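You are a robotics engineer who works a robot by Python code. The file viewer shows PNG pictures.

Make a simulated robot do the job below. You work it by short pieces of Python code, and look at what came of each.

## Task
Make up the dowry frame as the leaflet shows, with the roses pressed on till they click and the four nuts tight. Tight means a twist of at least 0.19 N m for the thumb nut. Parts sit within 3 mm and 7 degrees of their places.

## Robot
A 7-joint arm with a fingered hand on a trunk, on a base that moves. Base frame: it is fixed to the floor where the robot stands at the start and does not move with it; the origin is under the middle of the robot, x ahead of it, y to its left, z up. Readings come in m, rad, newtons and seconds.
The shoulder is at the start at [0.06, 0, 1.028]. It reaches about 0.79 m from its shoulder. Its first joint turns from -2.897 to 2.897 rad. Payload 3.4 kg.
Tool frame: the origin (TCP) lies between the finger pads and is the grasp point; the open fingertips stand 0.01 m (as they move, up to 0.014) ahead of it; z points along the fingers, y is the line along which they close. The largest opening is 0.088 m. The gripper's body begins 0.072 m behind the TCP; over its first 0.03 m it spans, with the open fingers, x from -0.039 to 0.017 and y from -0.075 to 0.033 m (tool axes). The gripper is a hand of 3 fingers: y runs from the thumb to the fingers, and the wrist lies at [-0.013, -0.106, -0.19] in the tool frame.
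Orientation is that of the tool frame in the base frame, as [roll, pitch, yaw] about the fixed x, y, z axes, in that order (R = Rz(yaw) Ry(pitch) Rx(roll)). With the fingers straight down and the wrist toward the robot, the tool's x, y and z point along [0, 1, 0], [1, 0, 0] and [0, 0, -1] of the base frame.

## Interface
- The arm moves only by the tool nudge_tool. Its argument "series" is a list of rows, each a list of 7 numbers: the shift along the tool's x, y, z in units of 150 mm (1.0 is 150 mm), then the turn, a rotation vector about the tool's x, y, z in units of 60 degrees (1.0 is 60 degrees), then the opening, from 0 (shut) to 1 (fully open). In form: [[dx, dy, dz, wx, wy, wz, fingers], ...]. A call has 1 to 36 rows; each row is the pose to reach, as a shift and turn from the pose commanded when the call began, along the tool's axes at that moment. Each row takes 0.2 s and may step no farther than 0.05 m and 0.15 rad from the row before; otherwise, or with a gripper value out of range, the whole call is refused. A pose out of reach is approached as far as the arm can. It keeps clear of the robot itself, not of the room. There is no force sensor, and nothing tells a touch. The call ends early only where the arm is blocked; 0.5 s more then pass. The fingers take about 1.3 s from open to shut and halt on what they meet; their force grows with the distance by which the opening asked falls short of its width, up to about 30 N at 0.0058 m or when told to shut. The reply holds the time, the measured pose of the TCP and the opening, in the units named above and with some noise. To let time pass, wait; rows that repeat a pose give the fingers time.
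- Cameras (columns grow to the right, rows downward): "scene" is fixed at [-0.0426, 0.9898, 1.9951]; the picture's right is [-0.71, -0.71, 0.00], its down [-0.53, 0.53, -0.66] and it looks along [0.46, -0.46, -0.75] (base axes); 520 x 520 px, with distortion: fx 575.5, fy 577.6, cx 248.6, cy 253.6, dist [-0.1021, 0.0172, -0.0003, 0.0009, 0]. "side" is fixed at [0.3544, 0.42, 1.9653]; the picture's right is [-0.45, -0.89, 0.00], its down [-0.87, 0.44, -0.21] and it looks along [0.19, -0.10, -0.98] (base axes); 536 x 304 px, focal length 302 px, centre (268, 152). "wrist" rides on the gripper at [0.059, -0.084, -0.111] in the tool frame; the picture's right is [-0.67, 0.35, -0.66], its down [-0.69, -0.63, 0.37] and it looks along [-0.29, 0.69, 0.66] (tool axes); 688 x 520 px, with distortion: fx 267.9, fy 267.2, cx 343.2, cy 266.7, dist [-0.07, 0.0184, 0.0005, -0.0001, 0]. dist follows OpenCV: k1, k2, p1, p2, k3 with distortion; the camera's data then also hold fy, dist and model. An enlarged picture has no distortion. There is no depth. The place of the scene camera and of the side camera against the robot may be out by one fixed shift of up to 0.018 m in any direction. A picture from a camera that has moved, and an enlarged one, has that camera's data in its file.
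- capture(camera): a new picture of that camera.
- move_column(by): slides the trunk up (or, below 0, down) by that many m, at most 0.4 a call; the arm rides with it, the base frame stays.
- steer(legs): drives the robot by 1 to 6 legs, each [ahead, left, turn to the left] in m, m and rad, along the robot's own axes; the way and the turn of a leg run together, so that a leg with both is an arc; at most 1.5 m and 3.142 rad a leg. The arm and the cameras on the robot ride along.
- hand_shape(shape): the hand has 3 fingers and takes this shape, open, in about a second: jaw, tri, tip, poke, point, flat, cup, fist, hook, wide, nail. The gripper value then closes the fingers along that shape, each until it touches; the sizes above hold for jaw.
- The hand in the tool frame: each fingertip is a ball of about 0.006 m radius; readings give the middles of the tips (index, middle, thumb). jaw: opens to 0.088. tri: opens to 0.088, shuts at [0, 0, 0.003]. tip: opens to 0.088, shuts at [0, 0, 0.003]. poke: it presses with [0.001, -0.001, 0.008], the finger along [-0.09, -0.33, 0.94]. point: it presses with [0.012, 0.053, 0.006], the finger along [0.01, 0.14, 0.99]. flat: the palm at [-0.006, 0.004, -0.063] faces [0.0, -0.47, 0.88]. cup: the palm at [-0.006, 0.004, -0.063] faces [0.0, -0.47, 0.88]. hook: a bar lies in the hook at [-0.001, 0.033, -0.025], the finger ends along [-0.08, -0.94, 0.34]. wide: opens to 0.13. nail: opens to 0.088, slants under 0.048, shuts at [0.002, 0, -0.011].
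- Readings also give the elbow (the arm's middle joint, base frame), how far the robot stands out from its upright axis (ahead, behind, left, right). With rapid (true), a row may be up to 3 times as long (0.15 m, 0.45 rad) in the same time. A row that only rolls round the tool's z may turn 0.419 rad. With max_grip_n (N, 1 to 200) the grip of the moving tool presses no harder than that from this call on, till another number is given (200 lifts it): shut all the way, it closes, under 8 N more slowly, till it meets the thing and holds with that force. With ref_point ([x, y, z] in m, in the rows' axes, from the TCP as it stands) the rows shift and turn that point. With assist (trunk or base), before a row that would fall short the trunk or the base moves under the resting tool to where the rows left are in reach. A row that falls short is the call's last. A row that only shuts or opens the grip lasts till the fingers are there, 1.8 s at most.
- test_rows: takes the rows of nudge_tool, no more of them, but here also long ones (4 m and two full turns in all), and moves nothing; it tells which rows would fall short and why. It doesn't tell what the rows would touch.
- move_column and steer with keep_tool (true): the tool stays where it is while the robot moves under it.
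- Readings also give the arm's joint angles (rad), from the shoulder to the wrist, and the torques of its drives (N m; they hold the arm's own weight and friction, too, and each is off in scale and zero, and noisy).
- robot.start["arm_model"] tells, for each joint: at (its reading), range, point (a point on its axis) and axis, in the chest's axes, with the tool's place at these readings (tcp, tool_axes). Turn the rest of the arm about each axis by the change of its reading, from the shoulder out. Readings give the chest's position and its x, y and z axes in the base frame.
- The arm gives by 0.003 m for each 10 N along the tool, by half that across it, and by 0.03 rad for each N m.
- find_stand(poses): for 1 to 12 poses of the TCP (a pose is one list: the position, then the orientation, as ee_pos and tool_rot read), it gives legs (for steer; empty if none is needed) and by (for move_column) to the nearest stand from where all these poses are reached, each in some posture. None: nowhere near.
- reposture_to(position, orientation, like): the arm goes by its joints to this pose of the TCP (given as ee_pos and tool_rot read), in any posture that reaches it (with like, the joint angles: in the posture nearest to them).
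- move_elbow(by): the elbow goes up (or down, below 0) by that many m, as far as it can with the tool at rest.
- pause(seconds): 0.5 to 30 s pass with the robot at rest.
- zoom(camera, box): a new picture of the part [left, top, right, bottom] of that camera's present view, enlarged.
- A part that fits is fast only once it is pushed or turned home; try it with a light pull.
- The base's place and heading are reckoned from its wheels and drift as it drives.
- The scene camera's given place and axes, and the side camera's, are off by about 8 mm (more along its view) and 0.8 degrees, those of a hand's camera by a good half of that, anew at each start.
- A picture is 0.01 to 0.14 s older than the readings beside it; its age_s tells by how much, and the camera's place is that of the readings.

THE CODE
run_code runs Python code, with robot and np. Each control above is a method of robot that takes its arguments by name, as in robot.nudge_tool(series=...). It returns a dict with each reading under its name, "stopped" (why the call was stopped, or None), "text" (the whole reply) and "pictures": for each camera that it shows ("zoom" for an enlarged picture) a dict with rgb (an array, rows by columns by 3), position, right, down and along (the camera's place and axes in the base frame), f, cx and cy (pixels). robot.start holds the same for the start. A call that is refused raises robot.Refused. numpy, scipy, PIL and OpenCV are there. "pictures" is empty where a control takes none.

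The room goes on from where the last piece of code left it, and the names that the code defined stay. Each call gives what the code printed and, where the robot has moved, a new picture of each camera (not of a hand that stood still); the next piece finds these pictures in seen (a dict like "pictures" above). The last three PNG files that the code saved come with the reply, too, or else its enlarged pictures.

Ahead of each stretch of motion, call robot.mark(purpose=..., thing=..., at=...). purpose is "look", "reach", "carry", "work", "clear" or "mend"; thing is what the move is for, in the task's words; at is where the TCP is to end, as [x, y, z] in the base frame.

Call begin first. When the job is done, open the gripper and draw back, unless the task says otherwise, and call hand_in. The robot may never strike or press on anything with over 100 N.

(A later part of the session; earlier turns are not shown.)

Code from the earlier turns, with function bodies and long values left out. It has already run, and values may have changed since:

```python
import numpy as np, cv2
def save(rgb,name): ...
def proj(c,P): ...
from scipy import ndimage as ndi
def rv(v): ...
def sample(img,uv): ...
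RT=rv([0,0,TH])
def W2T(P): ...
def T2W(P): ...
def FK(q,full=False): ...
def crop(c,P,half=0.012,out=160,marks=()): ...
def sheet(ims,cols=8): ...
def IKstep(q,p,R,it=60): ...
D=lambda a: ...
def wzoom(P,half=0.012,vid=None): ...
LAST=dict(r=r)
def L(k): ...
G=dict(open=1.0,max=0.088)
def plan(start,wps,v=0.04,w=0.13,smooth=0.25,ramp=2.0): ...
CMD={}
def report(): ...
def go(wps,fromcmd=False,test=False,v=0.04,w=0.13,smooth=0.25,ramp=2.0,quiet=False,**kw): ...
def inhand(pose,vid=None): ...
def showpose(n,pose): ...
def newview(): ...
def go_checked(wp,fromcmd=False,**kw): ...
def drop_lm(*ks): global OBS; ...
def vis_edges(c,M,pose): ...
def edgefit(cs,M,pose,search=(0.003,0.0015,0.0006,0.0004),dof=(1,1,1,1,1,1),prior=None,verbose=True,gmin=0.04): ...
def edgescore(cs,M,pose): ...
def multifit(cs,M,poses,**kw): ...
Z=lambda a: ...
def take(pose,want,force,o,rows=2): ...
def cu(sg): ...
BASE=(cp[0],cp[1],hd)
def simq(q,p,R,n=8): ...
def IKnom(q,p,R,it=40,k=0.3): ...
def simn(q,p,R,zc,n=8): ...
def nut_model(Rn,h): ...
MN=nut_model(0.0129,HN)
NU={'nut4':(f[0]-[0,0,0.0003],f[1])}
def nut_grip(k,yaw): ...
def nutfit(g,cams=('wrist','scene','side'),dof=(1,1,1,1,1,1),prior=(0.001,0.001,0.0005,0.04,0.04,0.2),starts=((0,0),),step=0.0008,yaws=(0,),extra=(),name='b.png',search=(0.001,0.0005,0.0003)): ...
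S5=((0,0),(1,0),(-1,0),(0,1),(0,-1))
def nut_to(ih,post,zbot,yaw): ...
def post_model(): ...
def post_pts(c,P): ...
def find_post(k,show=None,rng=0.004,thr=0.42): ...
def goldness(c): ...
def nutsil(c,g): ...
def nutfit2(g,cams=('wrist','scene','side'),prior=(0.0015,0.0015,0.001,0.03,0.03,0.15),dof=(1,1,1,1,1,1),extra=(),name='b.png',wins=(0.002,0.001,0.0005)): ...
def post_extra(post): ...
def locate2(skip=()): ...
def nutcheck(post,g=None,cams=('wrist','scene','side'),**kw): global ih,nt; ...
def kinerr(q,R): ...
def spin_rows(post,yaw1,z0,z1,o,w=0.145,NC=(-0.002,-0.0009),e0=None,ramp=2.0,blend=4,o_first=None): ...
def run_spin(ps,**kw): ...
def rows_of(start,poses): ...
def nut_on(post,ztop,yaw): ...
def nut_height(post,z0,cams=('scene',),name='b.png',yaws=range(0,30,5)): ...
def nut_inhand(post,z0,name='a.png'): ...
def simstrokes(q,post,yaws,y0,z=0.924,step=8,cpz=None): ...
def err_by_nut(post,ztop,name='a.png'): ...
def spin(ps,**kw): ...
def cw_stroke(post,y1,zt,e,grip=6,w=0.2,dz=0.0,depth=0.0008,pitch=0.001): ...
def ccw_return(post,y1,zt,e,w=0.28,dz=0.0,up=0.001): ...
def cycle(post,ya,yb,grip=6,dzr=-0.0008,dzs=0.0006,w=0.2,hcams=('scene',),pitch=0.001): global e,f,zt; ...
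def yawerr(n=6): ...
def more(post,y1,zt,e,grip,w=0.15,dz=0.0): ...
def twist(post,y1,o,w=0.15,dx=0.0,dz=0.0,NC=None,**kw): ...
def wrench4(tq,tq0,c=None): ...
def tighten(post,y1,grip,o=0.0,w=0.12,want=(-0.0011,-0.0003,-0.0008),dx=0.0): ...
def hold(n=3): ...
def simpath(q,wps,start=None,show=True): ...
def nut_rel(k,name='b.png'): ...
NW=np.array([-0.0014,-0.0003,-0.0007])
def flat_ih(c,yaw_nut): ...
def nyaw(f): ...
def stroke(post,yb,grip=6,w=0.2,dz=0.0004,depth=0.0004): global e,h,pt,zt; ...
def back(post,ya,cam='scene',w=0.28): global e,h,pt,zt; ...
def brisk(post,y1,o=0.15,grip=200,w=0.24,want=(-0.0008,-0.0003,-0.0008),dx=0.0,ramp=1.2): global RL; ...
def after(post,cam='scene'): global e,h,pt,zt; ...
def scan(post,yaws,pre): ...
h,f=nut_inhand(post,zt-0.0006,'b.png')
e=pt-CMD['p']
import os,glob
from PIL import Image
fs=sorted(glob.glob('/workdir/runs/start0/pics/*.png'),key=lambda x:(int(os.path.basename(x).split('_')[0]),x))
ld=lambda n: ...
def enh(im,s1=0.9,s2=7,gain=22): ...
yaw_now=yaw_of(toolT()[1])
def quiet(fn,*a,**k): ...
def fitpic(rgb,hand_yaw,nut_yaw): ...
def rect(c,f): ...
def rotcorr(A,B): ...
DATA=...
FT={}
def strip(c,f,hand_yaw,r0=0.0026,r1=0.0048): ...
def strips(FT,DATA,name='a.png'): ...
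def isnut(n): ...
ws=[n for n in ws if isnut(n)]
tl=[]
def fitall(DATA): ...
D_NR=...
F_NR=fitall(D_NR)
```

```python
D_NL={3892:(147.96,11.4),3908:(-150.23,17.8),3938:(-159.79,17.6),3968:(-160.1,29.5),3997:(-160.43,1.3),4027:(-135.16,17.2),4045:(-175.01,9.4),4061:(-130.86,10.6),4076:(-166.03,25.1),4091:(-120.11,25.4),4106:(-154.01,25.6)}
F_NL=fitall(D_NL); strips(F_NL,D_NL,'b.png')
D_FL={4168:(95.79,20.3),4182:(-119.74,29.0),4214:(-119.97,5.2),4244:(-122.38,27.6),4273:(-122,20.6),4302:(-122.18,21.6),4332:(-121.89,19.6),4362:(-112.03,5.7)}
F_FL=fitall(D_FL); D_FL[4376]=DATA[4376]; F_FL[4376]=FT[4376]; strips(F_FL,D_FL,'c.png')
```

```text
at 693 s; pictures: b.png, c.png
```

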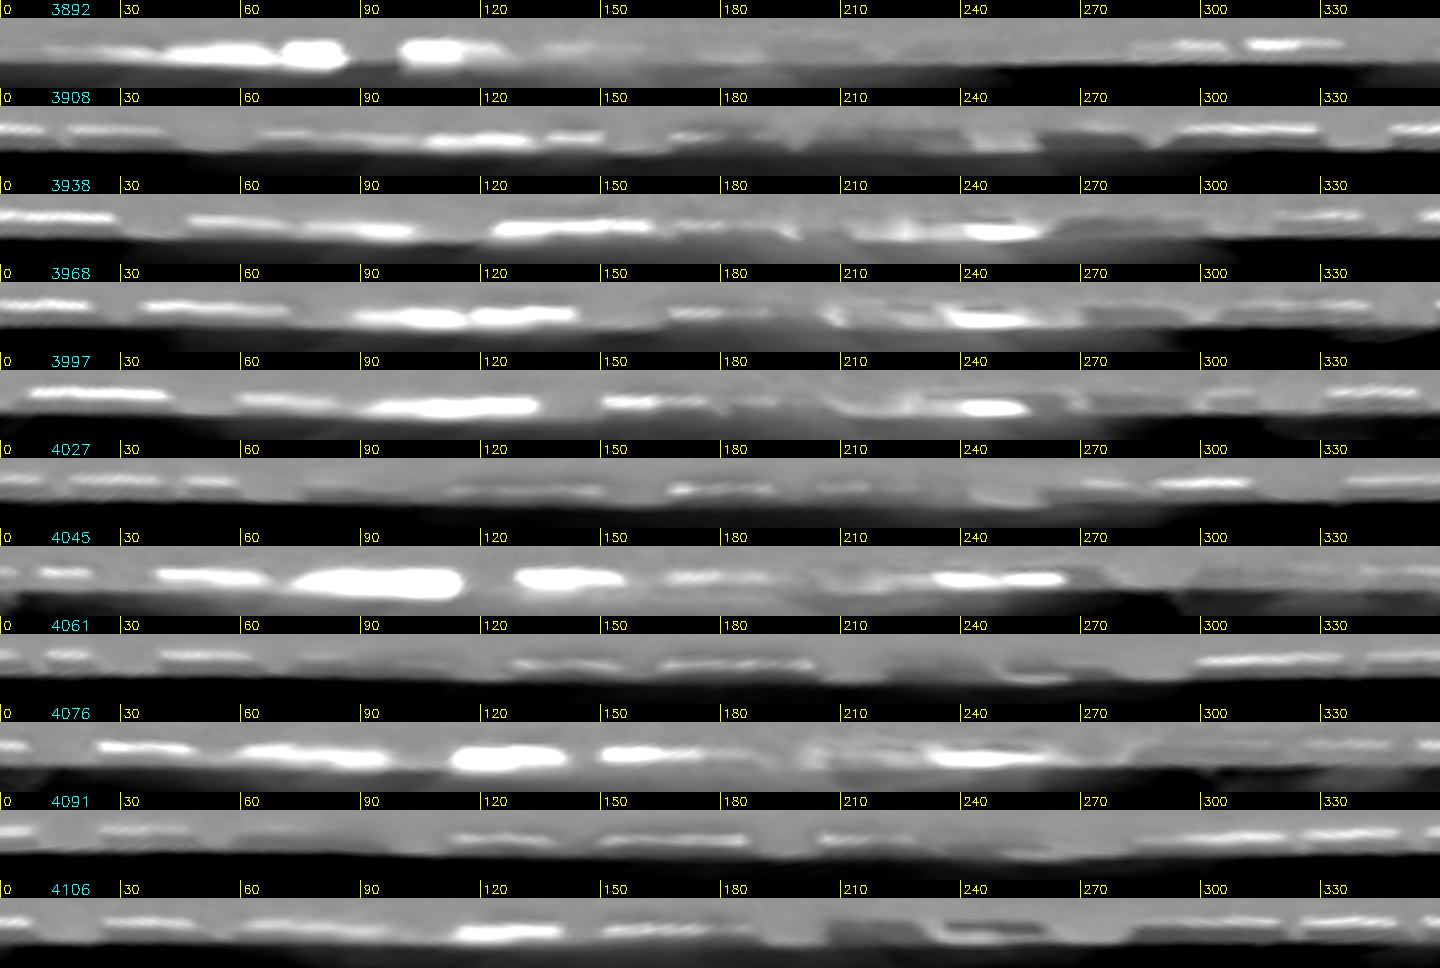

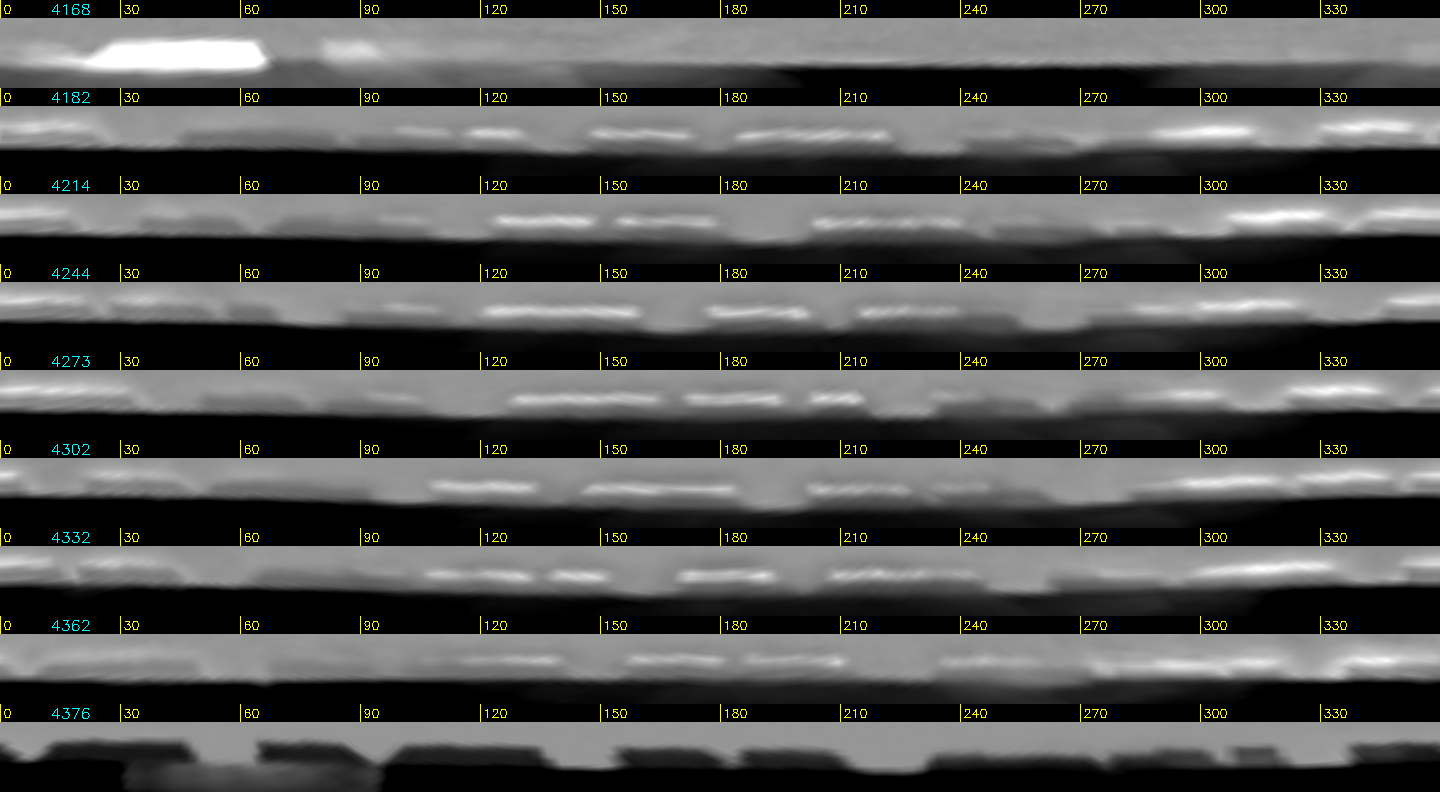

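```python
def fitany(n,hy):
    best=None
    for ny in (0,10,20):
        c,f,sc=fitpic(ld(n),hy,ny)
        if best is None or sc>best[2]: best=(c,f,sc)
    c,f,sc=best; f=edgefit([c],MN,(f[0],RT@Z(np.degrees(np.arctan2(*(RT.T@f[1])[[1,0],0])))),verbose=False,search=(0.0004,0.0003),dof=(1,1,1,0,0,1),prior=[0.001,0.001,0.001,0.02,0.02,0.1])
    print(n,round(sc,2),'vertex',round((nyaw(f)-(yaw_now-hy))%30,1)); return c,f
D0={3437:(97,0),3460:(97,0),3500:(-173,0),3526:(97,0),3544:(-173,0),3566:(-173,0),3573:(97,0)}
F0={n:fitany(n,D0[n][0]) for n in D0}; strips(F0,D0,'a.png')
save(np.hstack([ld(3460),ld(3526)]),'b.png')
```

```text
3437 0.73 vertex 18.6
3460 0.75 vertex 21.4
3500 0.74 vertex 21.7
3526 0.92 vertex 26.4
3544 0.74 vertex 4.8
3566 0.67 vertex 22.0
3573 0.92 vertex 22.5
at 693 s; pictures: a.png, b.png
```

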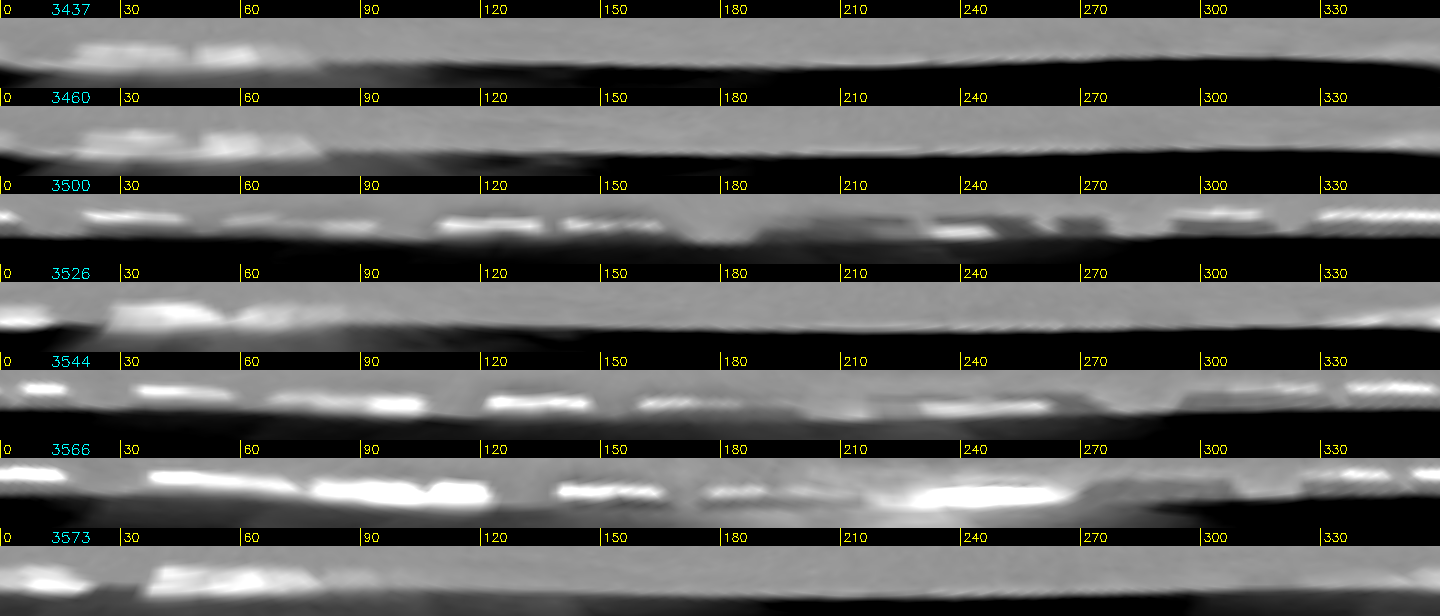

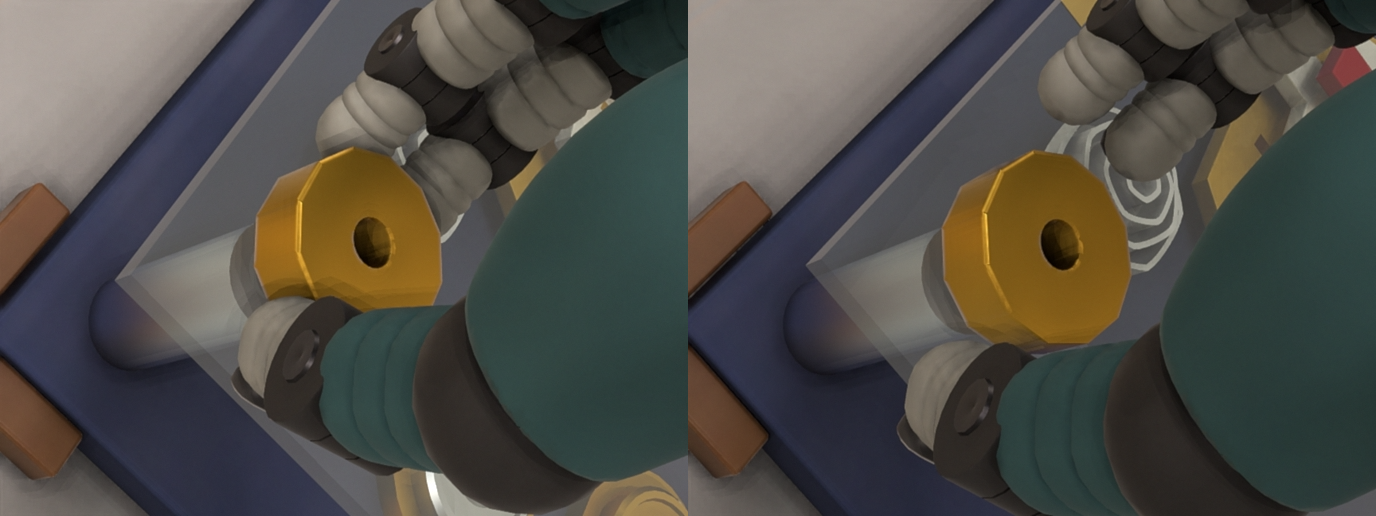

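```python
post='postFL_top'; zt=0.9226; robot.mark(purpose='work',thing='thumb nut',at=list(T2W(np.r_[L(post)[:2],0.922])))
NCs=(-0.0010,-0.0003); ccw_return(post,-52,zt,e+[0.0005,0.0016,0.0013],dz=-0.0002,up=-0.0003,w=0.24); after(post,None)
assert np.hypot(*(h[0][:2]-NCs))<0.0035 and abs(h[0][2]+0.0008)<0.003
brisk(post,-102,o=0.0,grip=15,want=(-0.0012,0.0003,-0.0003),dx=0.0003,w=0.15,ramp=1.5); after(post)
def rim(post,name='b.png'):
    global yaw_now
    c=wzoom(nut_on(post,zt,0)[0]-[0,0,0.005],0.022); hh,f=quiet(nut_inhand,post,zt,None); keep=yaw_now; yaw_now=0; strips({'now':(c,f)},{'now':(0,0)},name); yaw_now=keep
rim(post)
```

```text
t 694.5 tool [0.0929 0.1213 0.9199] yaw -51.89 z [-0.     0.001 -1.   ] | err mm [-3.21 -0.25 -0.77] mrad [-4.   2.   1.5] gap 0.0354 q [ 1.99 -0.92  1.63  1.58  0.55  0.96  0.64] tips [[0.0048, 0.0237, 0.0033], [-0.0098, 0.0242, 0.0038], [0.0007, -0.0256, 0.003]]
scores [0.95] of [np.float64(0.86), np.float64(0.64), np.float64(0.85), np.float64(0.85), np.float64(0.85), np.float64(0.92), np.float64(0.91), np.float64(0.91), np.float64(0.93), np.float64(0.9), np.float64(0.9), np.float64(0.89), np.float64(0.9), np.float64(0.95), np.float64(0.9)]
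nut in tool [-0.61 -1.44 -2.52] nut yaw mod 30 12.9
err [-2.63 -0.27 -0.59] nut advanced (mod 30) 0.2
centre by [-0.61  1.73  2.23]
rows 7
loaded: t 697.3 tips [[0.0055, 0.0097, 0.002], [-0.0088, 0.0166, 0.0036], [0.0064, -0.0097, 0.0009]] tq [0.27, 11.41, -3.9, 0.07, -0.88, 3.31, -0.33]
open: t 699.0 tq [1.1, 11.4, -4.85, -1.93, -0.44, -0.12, -0.02] spring-back mrad [ 3.1  1.8 -7. ] mm (tool) [-4.6 -1.  -0.1]
F tool [15.2 -0.8  0.1] twist on hand 0.202 +- 0.07 res [-0.29 -0.27 -0.18  0.09 -0.04 -0.04  0.  ]
board moved by 1.04 mm -> [-2.59  7.25 -3.81] n 8 res 0.0001
t 699.0 tool [0.0944 0.1225 0.9211] yaw -102.28 z [ 0.001  0.005 -1.   ] | err mm [-3.14  0.29 -2.  ] mrad [1.2 2.8 0. ] gap 0.0364 q [ 2.35 -1.19  1.61  0.98  0.58  1.71  1.46] tips [[0.0051, 0.0237, 0.004], [-0.0087, 0.0245, 0.0033], [-0.0006, -0.0245, 0.0028]]
scores [0.94] of [np.float64(0.82), np.float64(0.81), np.float64(0.81), np.float64(0.81), np.float64(0.81), np.float64(0.93), np.float64(0.94), np.float64(0.93), np.float64(0.94), np.float64(0.94), np.float64(0.87), np.float64(0.84), np.float64(0.9), np.float64(0.85), np.float64(0.93)]
nut in tool [-1.77  0.36 -1.42] nut yaw mod 30 12.6
err [-3.62 -0.17 -1.96] nut advanced (mod 30) 0.2
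scores [0.76] of [np.float64(0.76), np.float64(0.76)]
nut [0.0921 0.122  0.9226] axis 12.55 normal [0. 0. 1.]
height 0.92255 counted 0.9226
at 699 s; pictures: scene, wrist, side, a.png, c.png, b.png
```

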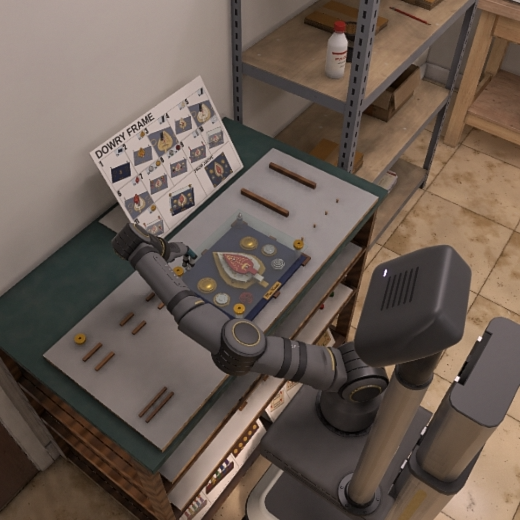

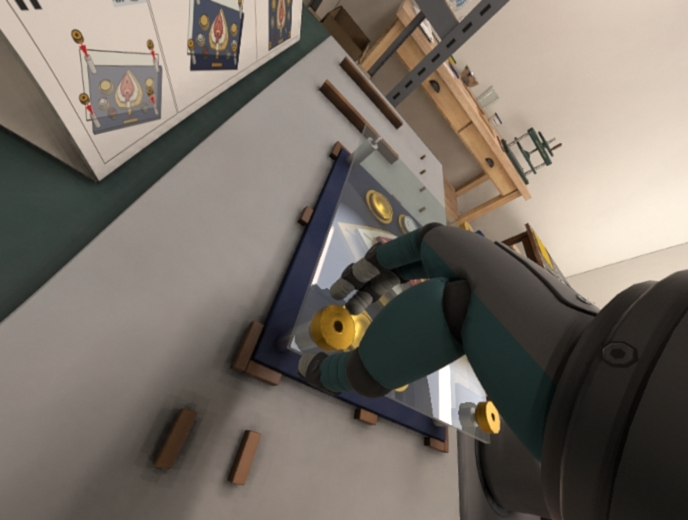

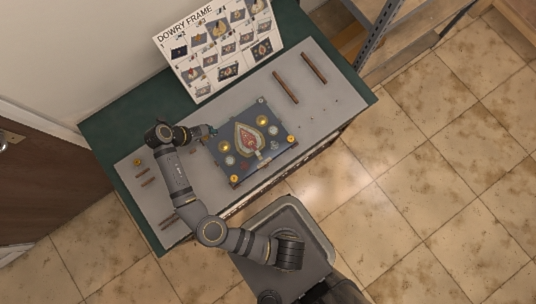

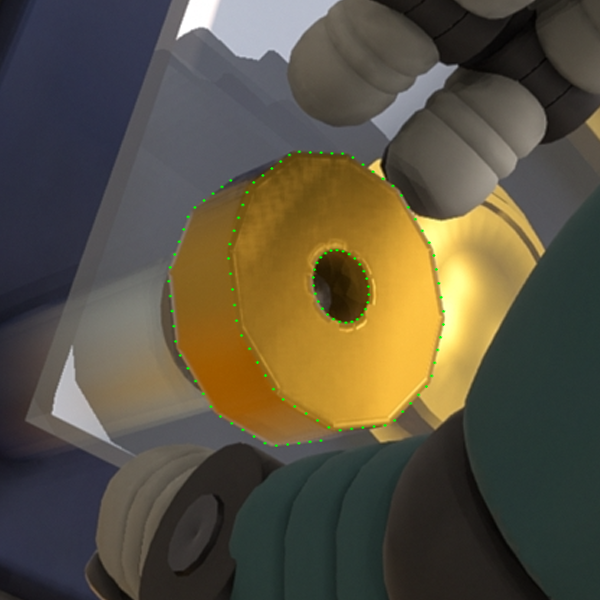

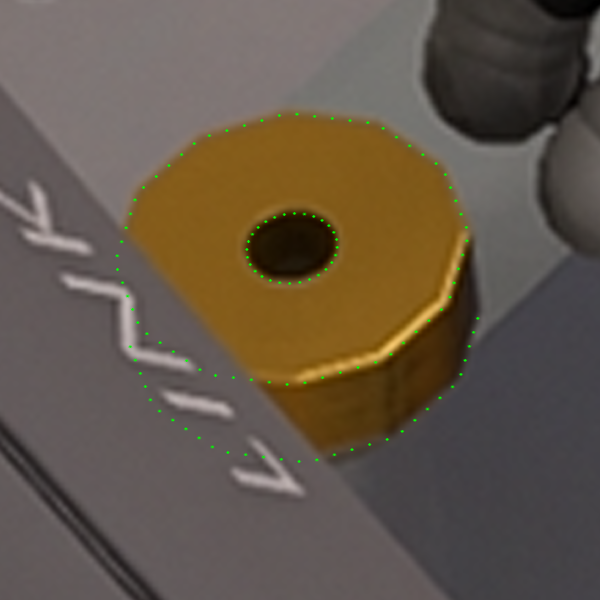

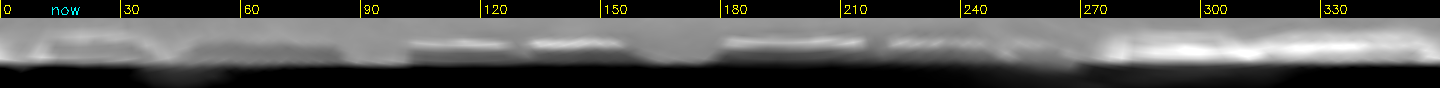

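```python
print(LAST['r']['trunk travel left (down, up)'], LAST['r']['chest position'])
cpz0=W2T(np.array(LAST['r']['chest position']))[2]; Rb=rv([0,0,BASE[2]])
def ikT(q,p,R,cpz): return IKstep(q,Rb.T@(np.array(p)-[BASE[0],BASE[1],cpz]),Rb.T@R)
def yrange(q,post,y0,cpz):
    P=np.r_[L(post)[:2],0.924]
    for i in range(6): q,er=ikT(q,P,D(y0),cpz)
    if er>0.0005: return None,q.round(2)
    out=[]
    for sg in(1,-1):
        qq=q.copy(); y=y0
        while abs(y-y0)<170:
            q2,er=ikT(qq,P,D(y+sg*3),cpz)
            if er>0.0003 or q2[3]<0.45: break
            qq=q2; y+=sg*3
        out.append((y,qq.round(2).tolist()))
    return out
for dz in (0,0.05,0.1,0.15):
    print(dz,'normal',yrange(np.array([0.45,0.5,0,1.5,0,0.8,0.]),'postFR_top',-27,cpz0+dz))
    print(dz,'flipped',yrange(np.array([2.7,-1.2,1.3,1.3,1.0,1.2,-0.3]),'postFR_top',-27,cpz0+dz))
```

```text
[-0.421, 0.169] [0.1575, 0.4114, 0.9494]
0 normal [(51, [0.8, 1.0, 0.46, 0.57, 0.25, 1.54, -1.44]), (-120, [0.14, 1.06, -0.5, 0.46, -0.22, 1.75, 1.65])]
0 flipped [(-12, [2.84, -0.91, 1.73, 1.44, 1.42, 1.13, -1.0]), (-99, [2.85, -1.36, 1.33, 1.0, 0.99, 1.5, 0.91])]
0.05 normal [(60, [0.79, 1.16, 0.58, 0.47, 0.12, 1.59, -1.58]), (-126, [0.1, 1.15, -0.63, 0.5, -0.07, 1.71, 1.76])]
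0.05 flipped [(-9, [2.86, -0.95, 1.82, 1.52, 1.52, 1.07, -1.15]), (-105, [2.84, -1.44, 1.38, 1.02, 0.99, 1.48, 1.05])]
0.1 normal [(63, [0.84, 1.24, 0.73, 0.53, -0.04, 1.52, -1.64]), (-129, [0.05, 1.24, -0.79, 0.56, 0.11, 1.65, 1.81])]
0.1 flipped [(-12, [2.86, -1.02, 1.88, 1.59, 1.62, 0.97, -1.2]), (-111, [2.86, -1.47, 1.52, 0.99, 0.91, 1.44, 1.23])]
0.15 normal [(66, [0.84, 1.38, 0.87, 0.48, -0.21, 1.51, -1.7]), (-132, [0.05, 1.38, -0.93, 0.51, 0.3, 1.63, 1.86])]
0.15 flipped [(-15, [2.86, -1.1, 1.95, 1.62, 1.74, 0.89, -1.25]), (-111, [2.85, -1.47, 1.69, 1.03, 0.8, 1.32, 1.31])]
at 699 s; pictures: none, as the robot has not moved
```

```python
k='nut1'; NU[k]=nutfit(NU[k],cams=('scene','side'),dof=(1,1,0,0,0,1),prior=(0.002,0.002,0.0005,0.04,0.04,0.3),starts=[(2*a,2*b) for a,b in S5],yaws=(0,),name=None)
cpz1=cpz0+0.10; qn=np.array(LAST['r']['joint angles'])
def fkT(q,cpz): p,R=FK(q); return Rb@p+[BASE[0],BASE[1],cpz],Rb@R
def jpath(qa,qb,cpz,show=True):
    P=[];tl=[];El=[]
    for s in np.linspace(0,1,11):
        p,R=fkT(qa+s*(qb-qa),cpz); P.append(p); tl.append(np.degrees(np.arccos(-R[2,2])))
    P=np.array(P); d=P[-1]-P[0]; dev=np.linalg.norm((P-P[0])-np.outer(np.clip((P-P[0])@d/(d@d),0,1),d),axis=1)
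    if show: print(P.round(3)[::2].tolist(),'max dev',dev.max().round(3),'tilt',round(max(tl)))
    return dev.max()
pg,Rg=nut_grip(k,38); ph=pg+[-0.02,-0.01,0.09]
qb,er=ikT(np.array([-0.4,0.9,0,1.0,0.2,0.9,-0.3]),ph,D(30),cpz1); print(qb.round(2),er)
print('direct'); jpath(qn,qb,cpz1)
for P1,y1 in (((0.03,0.2,1.02),0),((0.0,0.2,1.02),-10),((0.02,0.22,1.05),0),((-0.02,0.2,1.02),-10)):
    q=qn.copy(); pa,Ra=fkT(qn,cpz1)
    for s in np.linspace(0,1,20): q,er=ikT(q,pa+s*(np.array(P1)-pa),D(-102+s*(y1+102)),cpz1)
    print(P1,y1,q.round(2)); jpath(q,qb,cpz1)
```

```text
scores [0.99 1.  ] of [np.float64(1.99), np.float64(1.99), np.float64(1.99), np.float64(1.99), np.float64(1.99)]
nut [0.1753 0.3802 0.8695] axis 23.93 normal [0. 0. 1.]
[-0.41  0.72 -0.04  1.21  0.2   0.58 -0.27] 5.892036873982281e-06
direct
code315:7: RuntimeWarning: invalid value encountered in arccos
  p,R=fkT(qa+s*(qb-qa),cpz); P.append(p); tl.append(np.degrees(np.arccos(-R[2,2])))
[[0.094, 0.126, 1.023], [0.057, 0.255, 1.255], [-0.0, 0.237, 1.396], [0.059, 0.183, 1.374], [0.158, 0.241, 1.199], [0.155, 0.371, 0.959]] max dev 0.4 tilt 40
(0.03, 0.2, 1.02) 0 [ 1.39 -0.31  1.45  2.03  0.42  0.53 -0.14]
Traceback (most recent call last):
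  File "code315", line 17, in <module>
    print(P1,y1,q.round(2)); jpath(q,qb,cpz1)
                             ~~~~~^^^^^^^^^^^
  File "code315", line 9, in jpath
    if show: print(P.round(3)[::2].tolist(),'max dev',dev.max().round(3),'tilt',round(max(tl)))
                                                                                ~~~~~^^^^^^^^^
ValueError: cannot convert float NaN to integer
at 699 s; pictures: 4523_zoom.png, 4524_zoom.png
```

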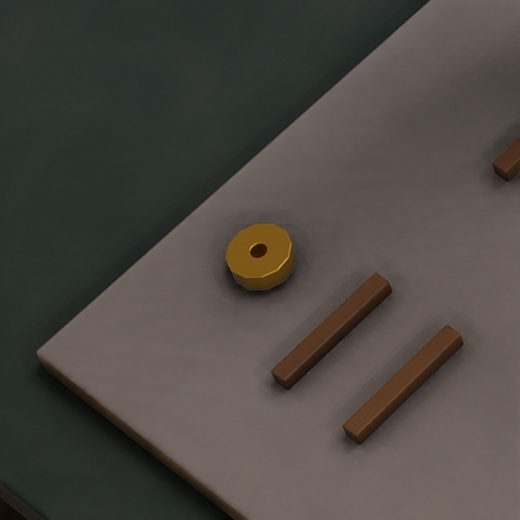

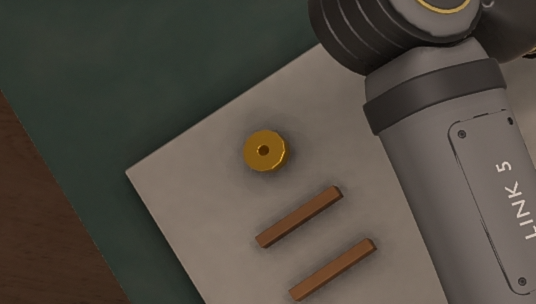

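```python
def jpath(qa,qb,cpz,show=True):
    P=[];tl=[]
    for s in np.linspace(0,1,11):
        p,R=fkT(qa+s*(qb-qa),cpz); P.append(p); tl.append(np.degrees(np.arccos(np.clip(-R[2,2],-1,1))))
    P=np.array(P); d=P[-1]-P[0]; dev=np.linalg.norm((P-P[0])-np.outer(np.clip((P-P[0])@d/(d@d),0,1),d),axis=1)
    if show: print('   ',P.round(3)[::2].tolist(),'max dev',dev.max().round(3),'tilt',round(max(tl)))
    return dev.max()
for P1,y1 in (((0.07,0.2,1.02),0),((0.03,0.2,1.02),0),((0.03,0.22,1.02),10),((0.0,0.2,1.02),0)):
    for q0_ in (qn,):
        q=q0_.copy(); pa,Ra=fkT(qn,cpz1)
        for s in np.linspace(0,1,20): q,er=ikT(q,pa+s*(np.array(P1)-pa),D(-102+s*(y1+102)),cpz1)
        print(P1,y1,q.round(2)); jpath(q,qb,cpz1)
    q,er=ikT(np.array([2.0,-0.35,2.0,2.0,0.4,0.5,-0.1]),P1,D(y1),cpz1); print('  alt',q.round(2)); jpath(q,qb,cpz1)
```

```text
(0.07, 0.2, 1.02) 0 [ 1.82 -0.37  1.83  1.86  0.52  0.57 -0.21]
    [[0.07, 0.2, 1.02], [0.084, 0.24, 1.143], [0.102, 0.247, 1.189], [0.136, 0.264, 1.151], [0.16, 0.309, 1.058], [0.155, 0.371, 0.959]] max dev 0.178 tilt 25
  alt [ 1.9  -0.29  1.96  1.86  0.35  0.54 -0.09]
    [[0.07, 0.2, 1.02], [0.087, 0.235, 1.138], [0.106, 0.243, 1.181], [0.139, 0.262, 1.142], [0.16, 0.308, 1.05], [0.155, 0.371, 0.959]] max dev 0.17 tilt 25
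(0.03, 0.2, 1.02) 0 [ 1.39 -0.31  1.45  2.03  0.42  0.53 -0.14]
    [[0.03, 0.2, 1.02], [0.059, 0.238, 1.1], [0.09, 0.256, 1.125], [0.125, 0.279, 1.095], [0.149, 0.318, 1.029], [0.155, 0.371, 0.959]] max dev 0.124 tilt 20
  alt [ 1.3  -0.15  1.44  2.03  0.08  0.49  0.13]
    [[0.03, 0.2, 1.02], [0.063, 0.232, 1.077], [0.096, 0.254, 1.09], [0.127, 0.28, 1.061], [0.148, 0.319, 1.009], [0.155, 0.371, 0.959]] max dev 0.092 tilt 17
(0.03, 0.22, 1.02) 10 [ 1.41 -0.19  1.53  2.01  0.39  0.51 -0.28]
    [[0.03, 0.22, 1.02], [0.061, 0.249, 1.092], [0.093, 0.264, 1.111], [0.126, 0.286, 1.08], [0.149, 0.322, 1.019], [0.155, 0.371, 0.959]] max dev 0.111 tilt 19
  alt [ 1.51 -0.    1.72  2.01 -0.04  0.48  0.06]
    [[0.03, 0.22, 1.02], [0.064, 0.243, 1.074], [0.097, 0.259, 1.082], [0.128, 0.283, 1.05], [0.148, 0.32, 0.999], [0.155, 0.371, 0.959]] max dev 0.085 tilt 17
(0.0, 0.2, 1.02) 0 [ 1.06 -0.35  1.14  2.14  0.46  0.53 -0.17]
    [[-0.0, 0.2, 1.02], [0.036, 0.241, 1.08], [0.074, 0.264, 1.098], [0.112, 0.288, 1.074], [0.142, 0.323, 1.02], [0.155, 0.371, 0.959]] max dev 0.101 tilt 17
  alt [ 0.94 -0.28  1.05  2.14  0.28  0.5  -0.03]
    [[-0.0, 0.2, 1.02], [0.038, 0.238, 1.066], [0.076, 0.263, 1.077], [0.113, 0.289, 1.055], [0.141, 0.324, 1.01], [0.155, 0.371, 0.959]] max dev 0.082 tilt 15
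at 699 s; pictures: none, as the robot has not moved
```

```python
robot.mark(purpose='clear',thing='thumb nut',at=list(T2W(CMD['p']+[0,0,0.10])))
r=robot.move_column(by=0.10); LAST.update(r=r,used=False); print(r['stopped'],r['chest position'],r['ee_pos'])
cpz1=W2T(np.array(r['chest position']))[2]; CMD['p']=CMD['p']+[0,0,0.10]; newview(); report()
PF=np.r_[L('postFR_top')[:2],0.925]+[0.003,0,0]; st=(CMD['p'],CMD['R'],0.47); pg,Rg=nut_grip(k,39)
for P1,y1 in (((0.03,0.2,1.0),0),((0.0,0.2,1.0),0),((-0.03,0.2,1.0),0),((-0.02,0.14,1.0),-10),((-0.05,0.14,1.0),-10),((-0.05,0.2,0.98),10)):
    ps=plan(st,[(np.array(P1),D(y1),0.47),(pg+[-0.01,-0.01,0.06],D(33),None),(pg+[0,0,0.014],Rg,None)],0.04,0.14,0.25,2.0)
    ps=ps[1::2]+[ps[-1],(pg+[0,0,0.09],D(39),0.),(np.array([0.09,0.1,0.96]),D(45),0.),(PF+[0,0,0.02],D(55),0.),(PF,D(55),0.),(PF,D(-30),0.),(PF,D(-120),0.)]
    print(P1,y1,len(ps),robot.test_rows(series=rows_of(st,ps))['text'].split('\n')[0][:200])
```

```text
None [0.1567, 0.4127, 1.0472] [0.6988, 0.5043, 1.0186]
t 700.7 tool [0.0941 0.1231 1.0203] yaw -102.35 z [-0.     0.004 -1.   ] | err mm [-3.42  0.93 -2.86] mrad [ 0.2  3.7 -1.1] gap 0.0355 q [ 2.36 -1.18  1.62  0.98  0.57  1.7   1.46] tips [[0.0051, 0.0237, 0.004], [-0.0087, 0.0245, 0.0033], [-0.0006, -0.0245, 0.0028]]
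(0.03, 0.2, 1.0) 0 17 would fall short: row 14, 15, 16, 17 (row 14: joint 1 at its end (1 is at the shoulder); short by 0.108 m and 0.087 rad; another posture of the arm reaches the last pose; with assist the robot looks f
(0.0, 0.2, 1.0) 0 18 would fall short: row 15, 16, 17, 18 (row 15: joint 1 at its end (1 is at the shoulder); short by 0.108 m and 0.087 rad; another posture of the arm reaches the last pose; with assist the robot looks f
(-0.03, 0.2, 1.0) 0 18 would fall short: row 15, 16, 17, 18 (row 15: joint 1 at its end (1 is at the shoulder); short by 0.108 m and 0.087 rad; another posture of the arm reaches the last pose; with assist the robot looks f
(-0.02, 0.14, 1.0) -10 18 would fall short: row 15, 16, 17, 18 (row 15: joint 1 at its end (1 is at the shoulder); short by 0.108 m and 0.087 rad; another posture of the arm reaches the last pose; with assist the robot looks f
(-0.05, 0.14, 1.0) -10 18 would fall short: row 15, 16, 17, 18 (row 15: joint 1 at its end (1 is at the shoulder); short by 0.108 m and 0.087 rad; another posture of the arm reaches the last pose; with assist the robot looks f
(-0.05, 0.2, 0.98) 10 19 every row is in reach
at 701 s; pictures: scene, wrist, side
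```

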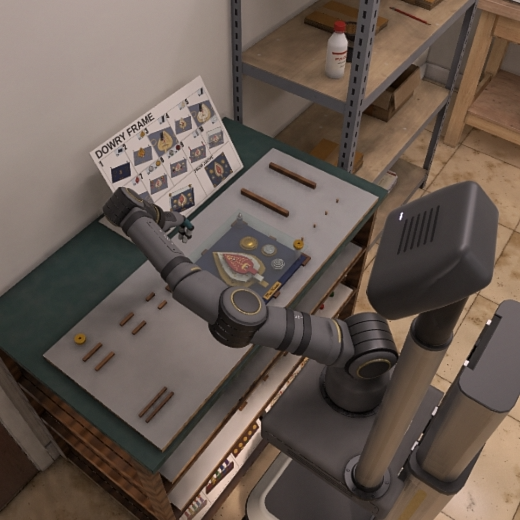

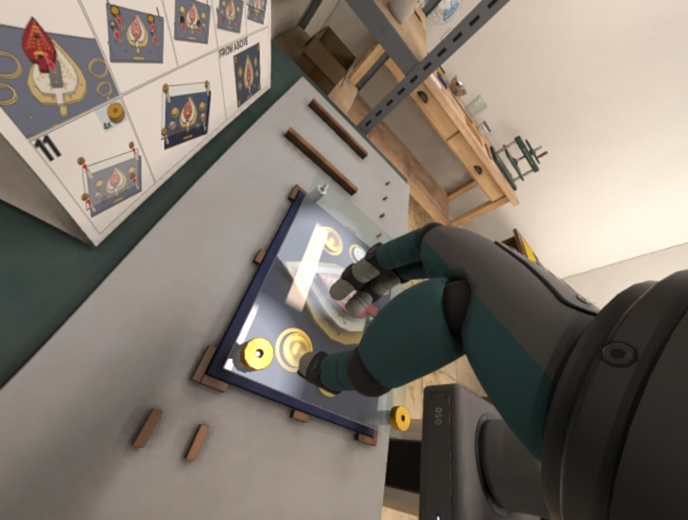

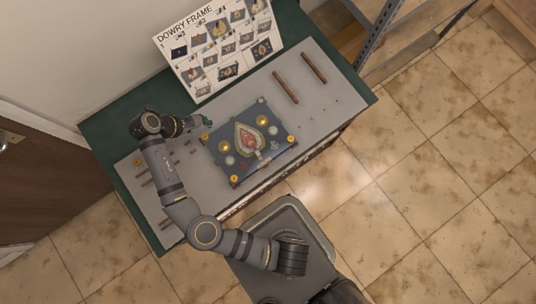

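```python
tail=[(pg+[0,0,0.09],D(39),0.),(np.array([0.09,0.1,0.96]),D(45),0.),(PF+[0,0,0.02],D(55),0.),(PF,D(55),0.),(PF,D(-30),0.),(PF,D(-120),0.)]
for u in(0.0,-0.02,-0.04,-0.06):
  for v,y1 in((0.2,10),(0.24,15),(0.2,25)):
    ps=plan(st,[(np.array([u,v,0.98]),D(y1),0.47),(pg+[-0.01,-0.01,0.06],D(35),None),(pg+[0,0,0.014],Rg,None)],0.04,0.14,0.25,2.0)
    print(u,v,y1,len(ps),robot.test_rows(series=rows_of(st,ps+tail))['text'].split('\n')[0][:60])
```

```text
0.0 0.2 10 23 would fall short: row 26, 27, 28, 29 (row 26: joint 1 at its
0.0 0.24 15 23 would fall short: row 26, 27, 28, 29 (row 26: joint 1 at its
0.0 0.2 25 24 every row is in reach
-0.02 0.2 10 23 every row is in reach
-0.02 0.24 15 23 would fall short: row 26, 27, 28, 29 (row 26: joint 1 at its
-0.02 0.2 25 25 every row is in reach
-0.04 0.2 10 23 every row is in reach
-0.04 0.24 15 23 every row is in reach
-0.04 0.2 25 25 every row is in reach
-0.06 0.2 10 24 every row is in reach
-0.06 0.24 15 24 every row is in reach
-0.06 0.2 25 25 every row is in reach
at 701 s; pictures: scene, wrist, side
```

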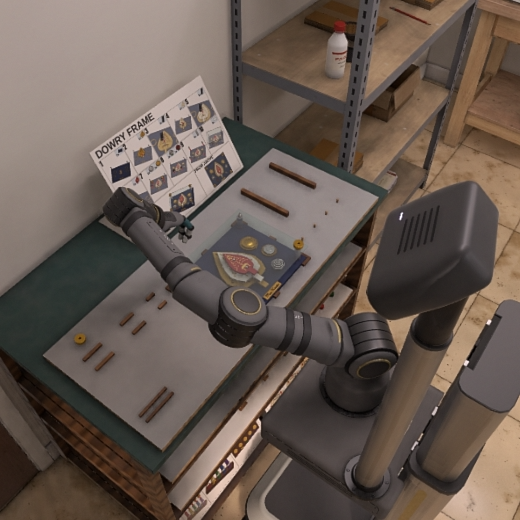

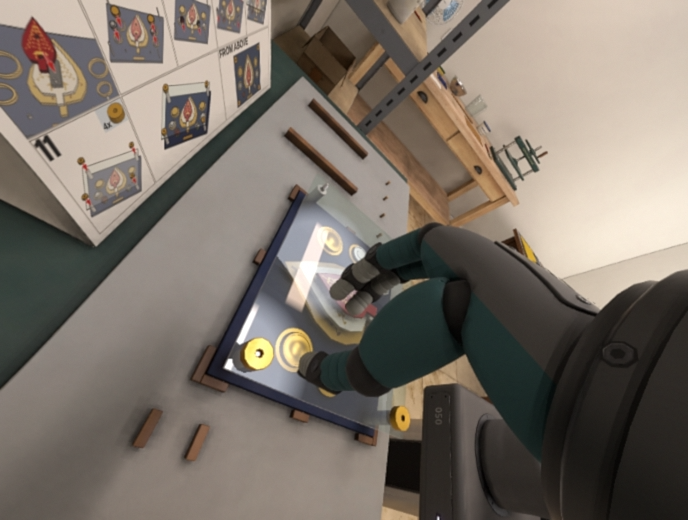

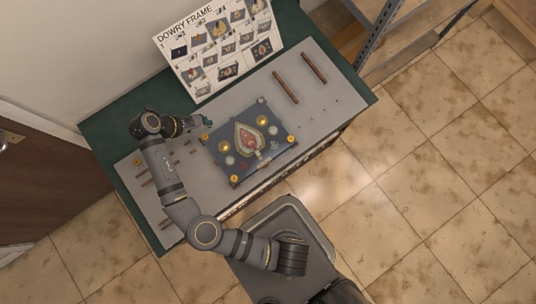

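```python
yp=39; ecur=np.array([-0.0033,0.0005,-0.002]); robot.mark(purpose='reach',thing='thumb nut',at=list(T2W(pg)))
wp=[(np.array([-0.025,0.2,0.98]),D(25),0.47),(pg+[-0.01,-0.01,0.06]-ecur,D(36),None),(pg+[0,0,0.015]-ecur,Rg,None)]
ps=plan(st,wp,0.04,0.14,0.25,2.0); t=robot.test_rows(series=rows_of(st,ps+tail))['text']; assert 'every row is in reach' in t,t
go(wp,fromcmd=True,v=0.04,w=0.14); G['yaw']=yp
nf=nut_rel(k)
```

```text
t 706.1 tool [0.1762 0.3792 0.8842] yaw 38.82 z [-0.007 -0.005 -1.   ] | err mm [-1.7  -1.7  -1.57] mrad [-5.1  6.6 -3.2] gap 0.0401 q [-0.1   1.02  0.51  1.02 -0.34  0.56 -0.2 ] tips [[0.0047, 0.027, 0.0047], [-0.0104, 0.0256, 0.0031], [-0.0001, -0.0271, 0.0028]]
scores [1.] of [np.float64(0.14), np.float64(0.15), np.float64(0.27), np.float64(0.33), np.float64(0.15), np.float64(0.08), np.float64(0.23), np.float64(0.24), np.float64(0.33), np.float64(0.21), np.float64(0.2), np.float64(0.19), np.float64(1.0), np.float64(1.0), np.float64(0.29), np.float64(0.18), np.float64(1.0), np.float64(0.99), np.float64(1.0), np.float64(0.41), np.float64(0.14), np.float64(0.85), np.float64(0.97), np.float64(0.82), np.float64(0.24)]
nut [0.1762 0.3805 0.8698] axis 22.76 normal [0. 0. 1.]
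in tool [ 1.03  0.85 14.44] vs fixed cams [0.87 0.33 0.28]
at 706 s; pictures: scene, wrist, side, b.png
```

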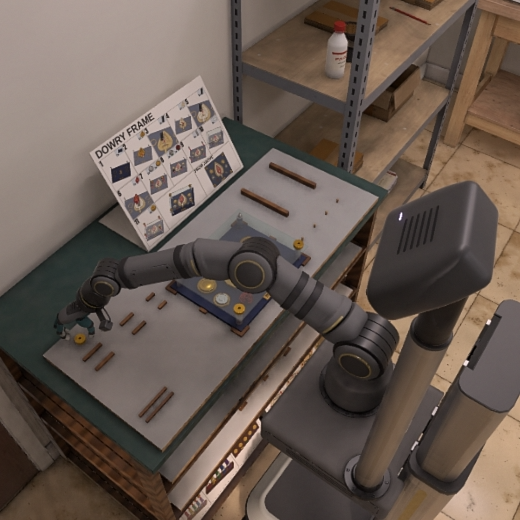

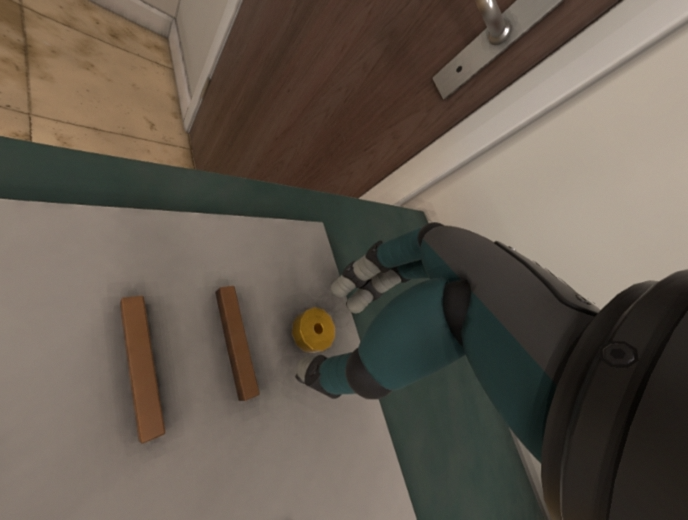

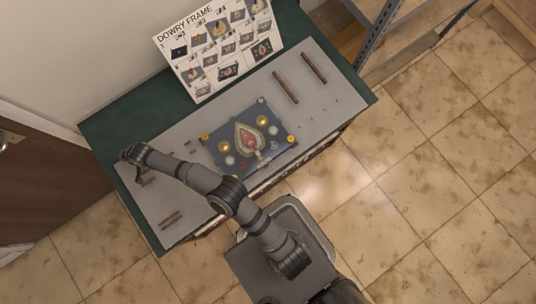

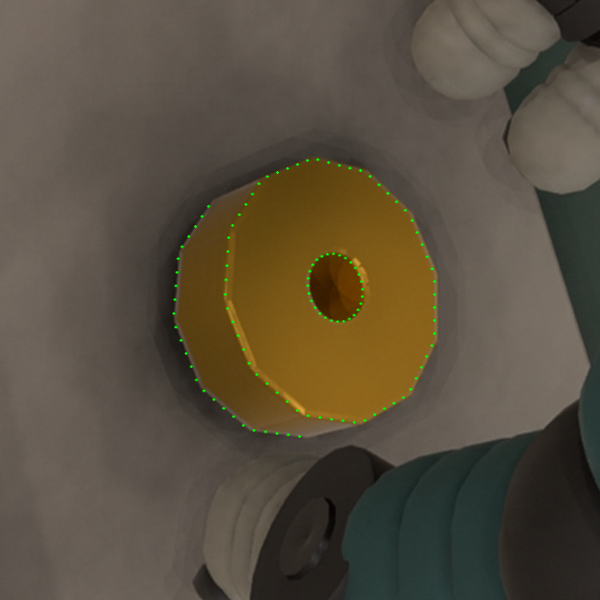

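```python
drop_lm(k)
take(nf,NW,6,0.44,rows=3); report()
c=wzoom(nf[0]-[0,0,0.005],0.022)
nt=quiet(multifit,[c],MN,[(nf[0]+RT@[a*0.0008,b*0.0008,0],nf[1]) for a in(-2,-1,0,1,2) for b in(-2,-1,0,1,2)],search=(0.0008,0.0004,0.0003),dof=(1,1,1,0,0,1),prior=[0.002,0.002,0.0005,0.01,0.01,0.1]); showpose('nut',nt)
ih=inhand(nt); print((ih[0]*1000).round(2),edgescore([c],MN,nt)); save(crop(c,nt[0]-[0,0,0.006],0.028,600,[(nt[0]+vis_edges(c,MN,nt)[0]@nt[1].T,(0,255,0))]),'b.png')
pre=[(CMD['p']+[0,0,0.09],D(39),0.),(np.array([0.09,0.1,0.96]),D(45),0.),(PF+[0,0,0.025],D(50),0.)]
scan('postFR_top',[50,55,60,63,66,69,30,-10,-50,-90,-115,-120,-125,-128,-131,-134,-90,-50,-10,30,55,60,63,66],pre)
```

```text
move [ -0.7   2.5 -15.1]
t 708.7 tool [0.173  0.3834 0.8685] yaw 38.72 z [-0.004 -0.004 -1.   ] | err mm [-4.22 -0.05 -2.11] mrad [-3.7  3.8 -4.9] gap 0.016 q [-0.11  1.04  0.5   1.04 -0.34  0.52 -0.19] tips [[0.0047, 0.0132, 0.0048], [-0.0103, 0.0145, 0.0028], [0.0005, -0.0174, 0.0033]]
nut [0.1749 0.3805 0.8691] axis 24.14 normal [0. 0. 1.]
[-3.45 -0.34 -0.57] [0.68]
postFR_top {4: 50, 5: 55, 6: 60, 7: 63, 8: 66, 9: 69, 10: 30, 11: -10, 12: -50, 13: -90, 14: -115, 15: -120, 16: -125, 17: -128, 18: -131, 19: -134, 20: -90, 21: -50, 22: -10, 23: 30, 24: 55, 25: 60, 26: 63, 27: 66}
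    every row is in reach
at 709 s; pictures: scene, wrist, side, b.png
```

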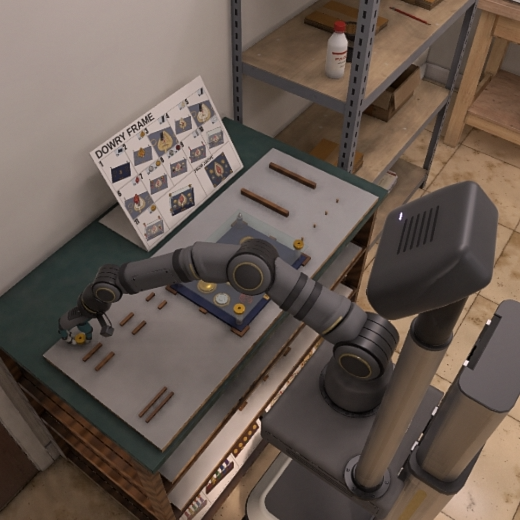

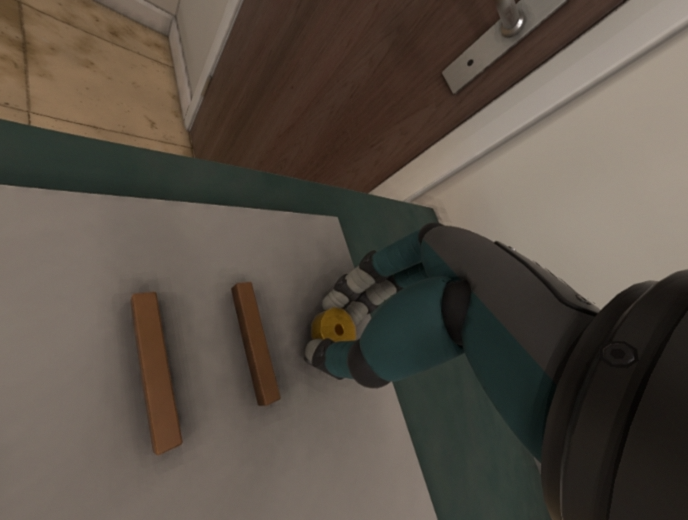

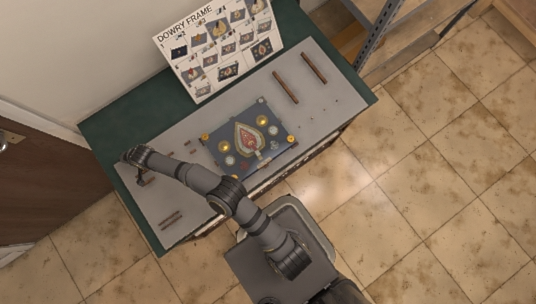

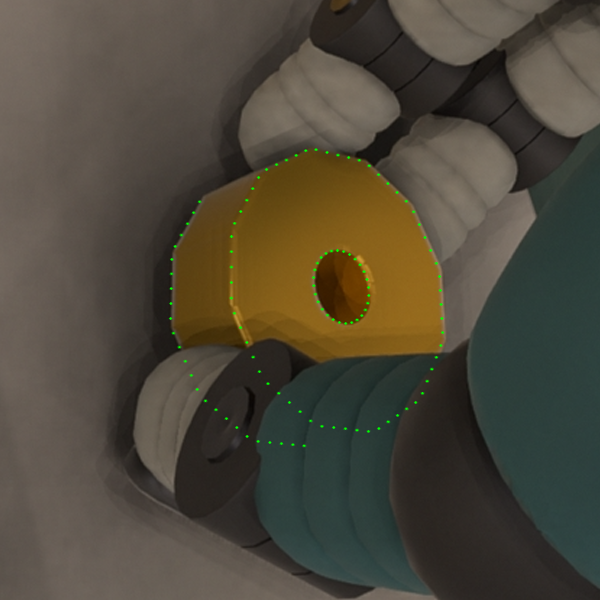

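```python
post='postFR_top'; ya=64; ih=flat_ih([-0.0032,-0.0004,-0.0005],24)
pn,Rn=nut_to(ih,post,0.9235,ya); p0=CMD['p'].copy(); ecur=np.array([-0.003,0.0,-0.0015])
robot.mark(purpose='carry',thing='thumb nut',at=list(T2W(pn-[0,0,0.009])))
wp=[(p0+[0,0,0.03],D(40),None),(np.array([0.145,0.29,0.962]),D(44),None),(np.array([0.105,0.05,0.966]),D(53),None),(pn-ecur+[0.0,0.025,0.018],D(ya-3),None),(pn-ecur,Rn,None)]
go_checked(wp,fromcmd=True,v=0.04,w=0.13); G['yaw']=ya
d=nutcheck(post)
```

```text
t 712.4 tool [ 0.0887 -0.1234  0.9368] yaw 64.02 z [-0.001 -0.009 -1.   ] | err mm [-3.58 -3.07 -0.7 ] mrad [-5.7 -0.4  0.4] gap 0.0169 q [ 0.89  1.23  0.89  0.58 -0.18  1.53 -1.59] tips [[0.0047, 0.0132, 0.0048], [-0.0099, 0.0144, 0.0039], [-0.001, -0.0168, 0.0027]]
t 712.4 tool [ 0.0881 -0.123   0.9371] yaw 64.02 z [-0.001 -0.009 -1.   ] | err mm [-4.17 -2.68 -0.39] mrad [-5.3  0.2  0.4] gap 0.0169 q [ 0.89  1.23  0.89  0.58 -0.18  1.53 -1.59] tips [[0.0047, 0.0132, 0.0048], [-0.0099, 0.0144, 0.0039], [-0.001, -0.0168, 0.0027]]
scores [0.69] of [np.float64(0.67), np.float64(0.63), np.float64(0.67), np.float64(0.67), np.float64(0.65), np.float64(0.69), np.float64(0.27), np.float64(0.27), np.float64(0.27), np.float64(0.36), np.float64(0.58), np.float64(0.59), np.float64(0.67), np.float64(0.67), np.float64(0.65)]
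outline points [35, 18] nut [ 0.0921 -0.125   0.938 ] axis 53.58 normal [0.027 0.001 1.   ]
tips rel (u,v,z) mm [[-2.5, 15.9, -5.8], [11.2, 10.6, -4.9], [-10.5, -13.6, -3.4]] radii [16.1 15.4 17.1] | centre in tool [-4.48 -0.05 -0.86]
boss - post top [-0.23 -2.95  6.15] boss above glass 15.28
at 712 s; pictures: scene, wrist, side, a.png, b.png
```

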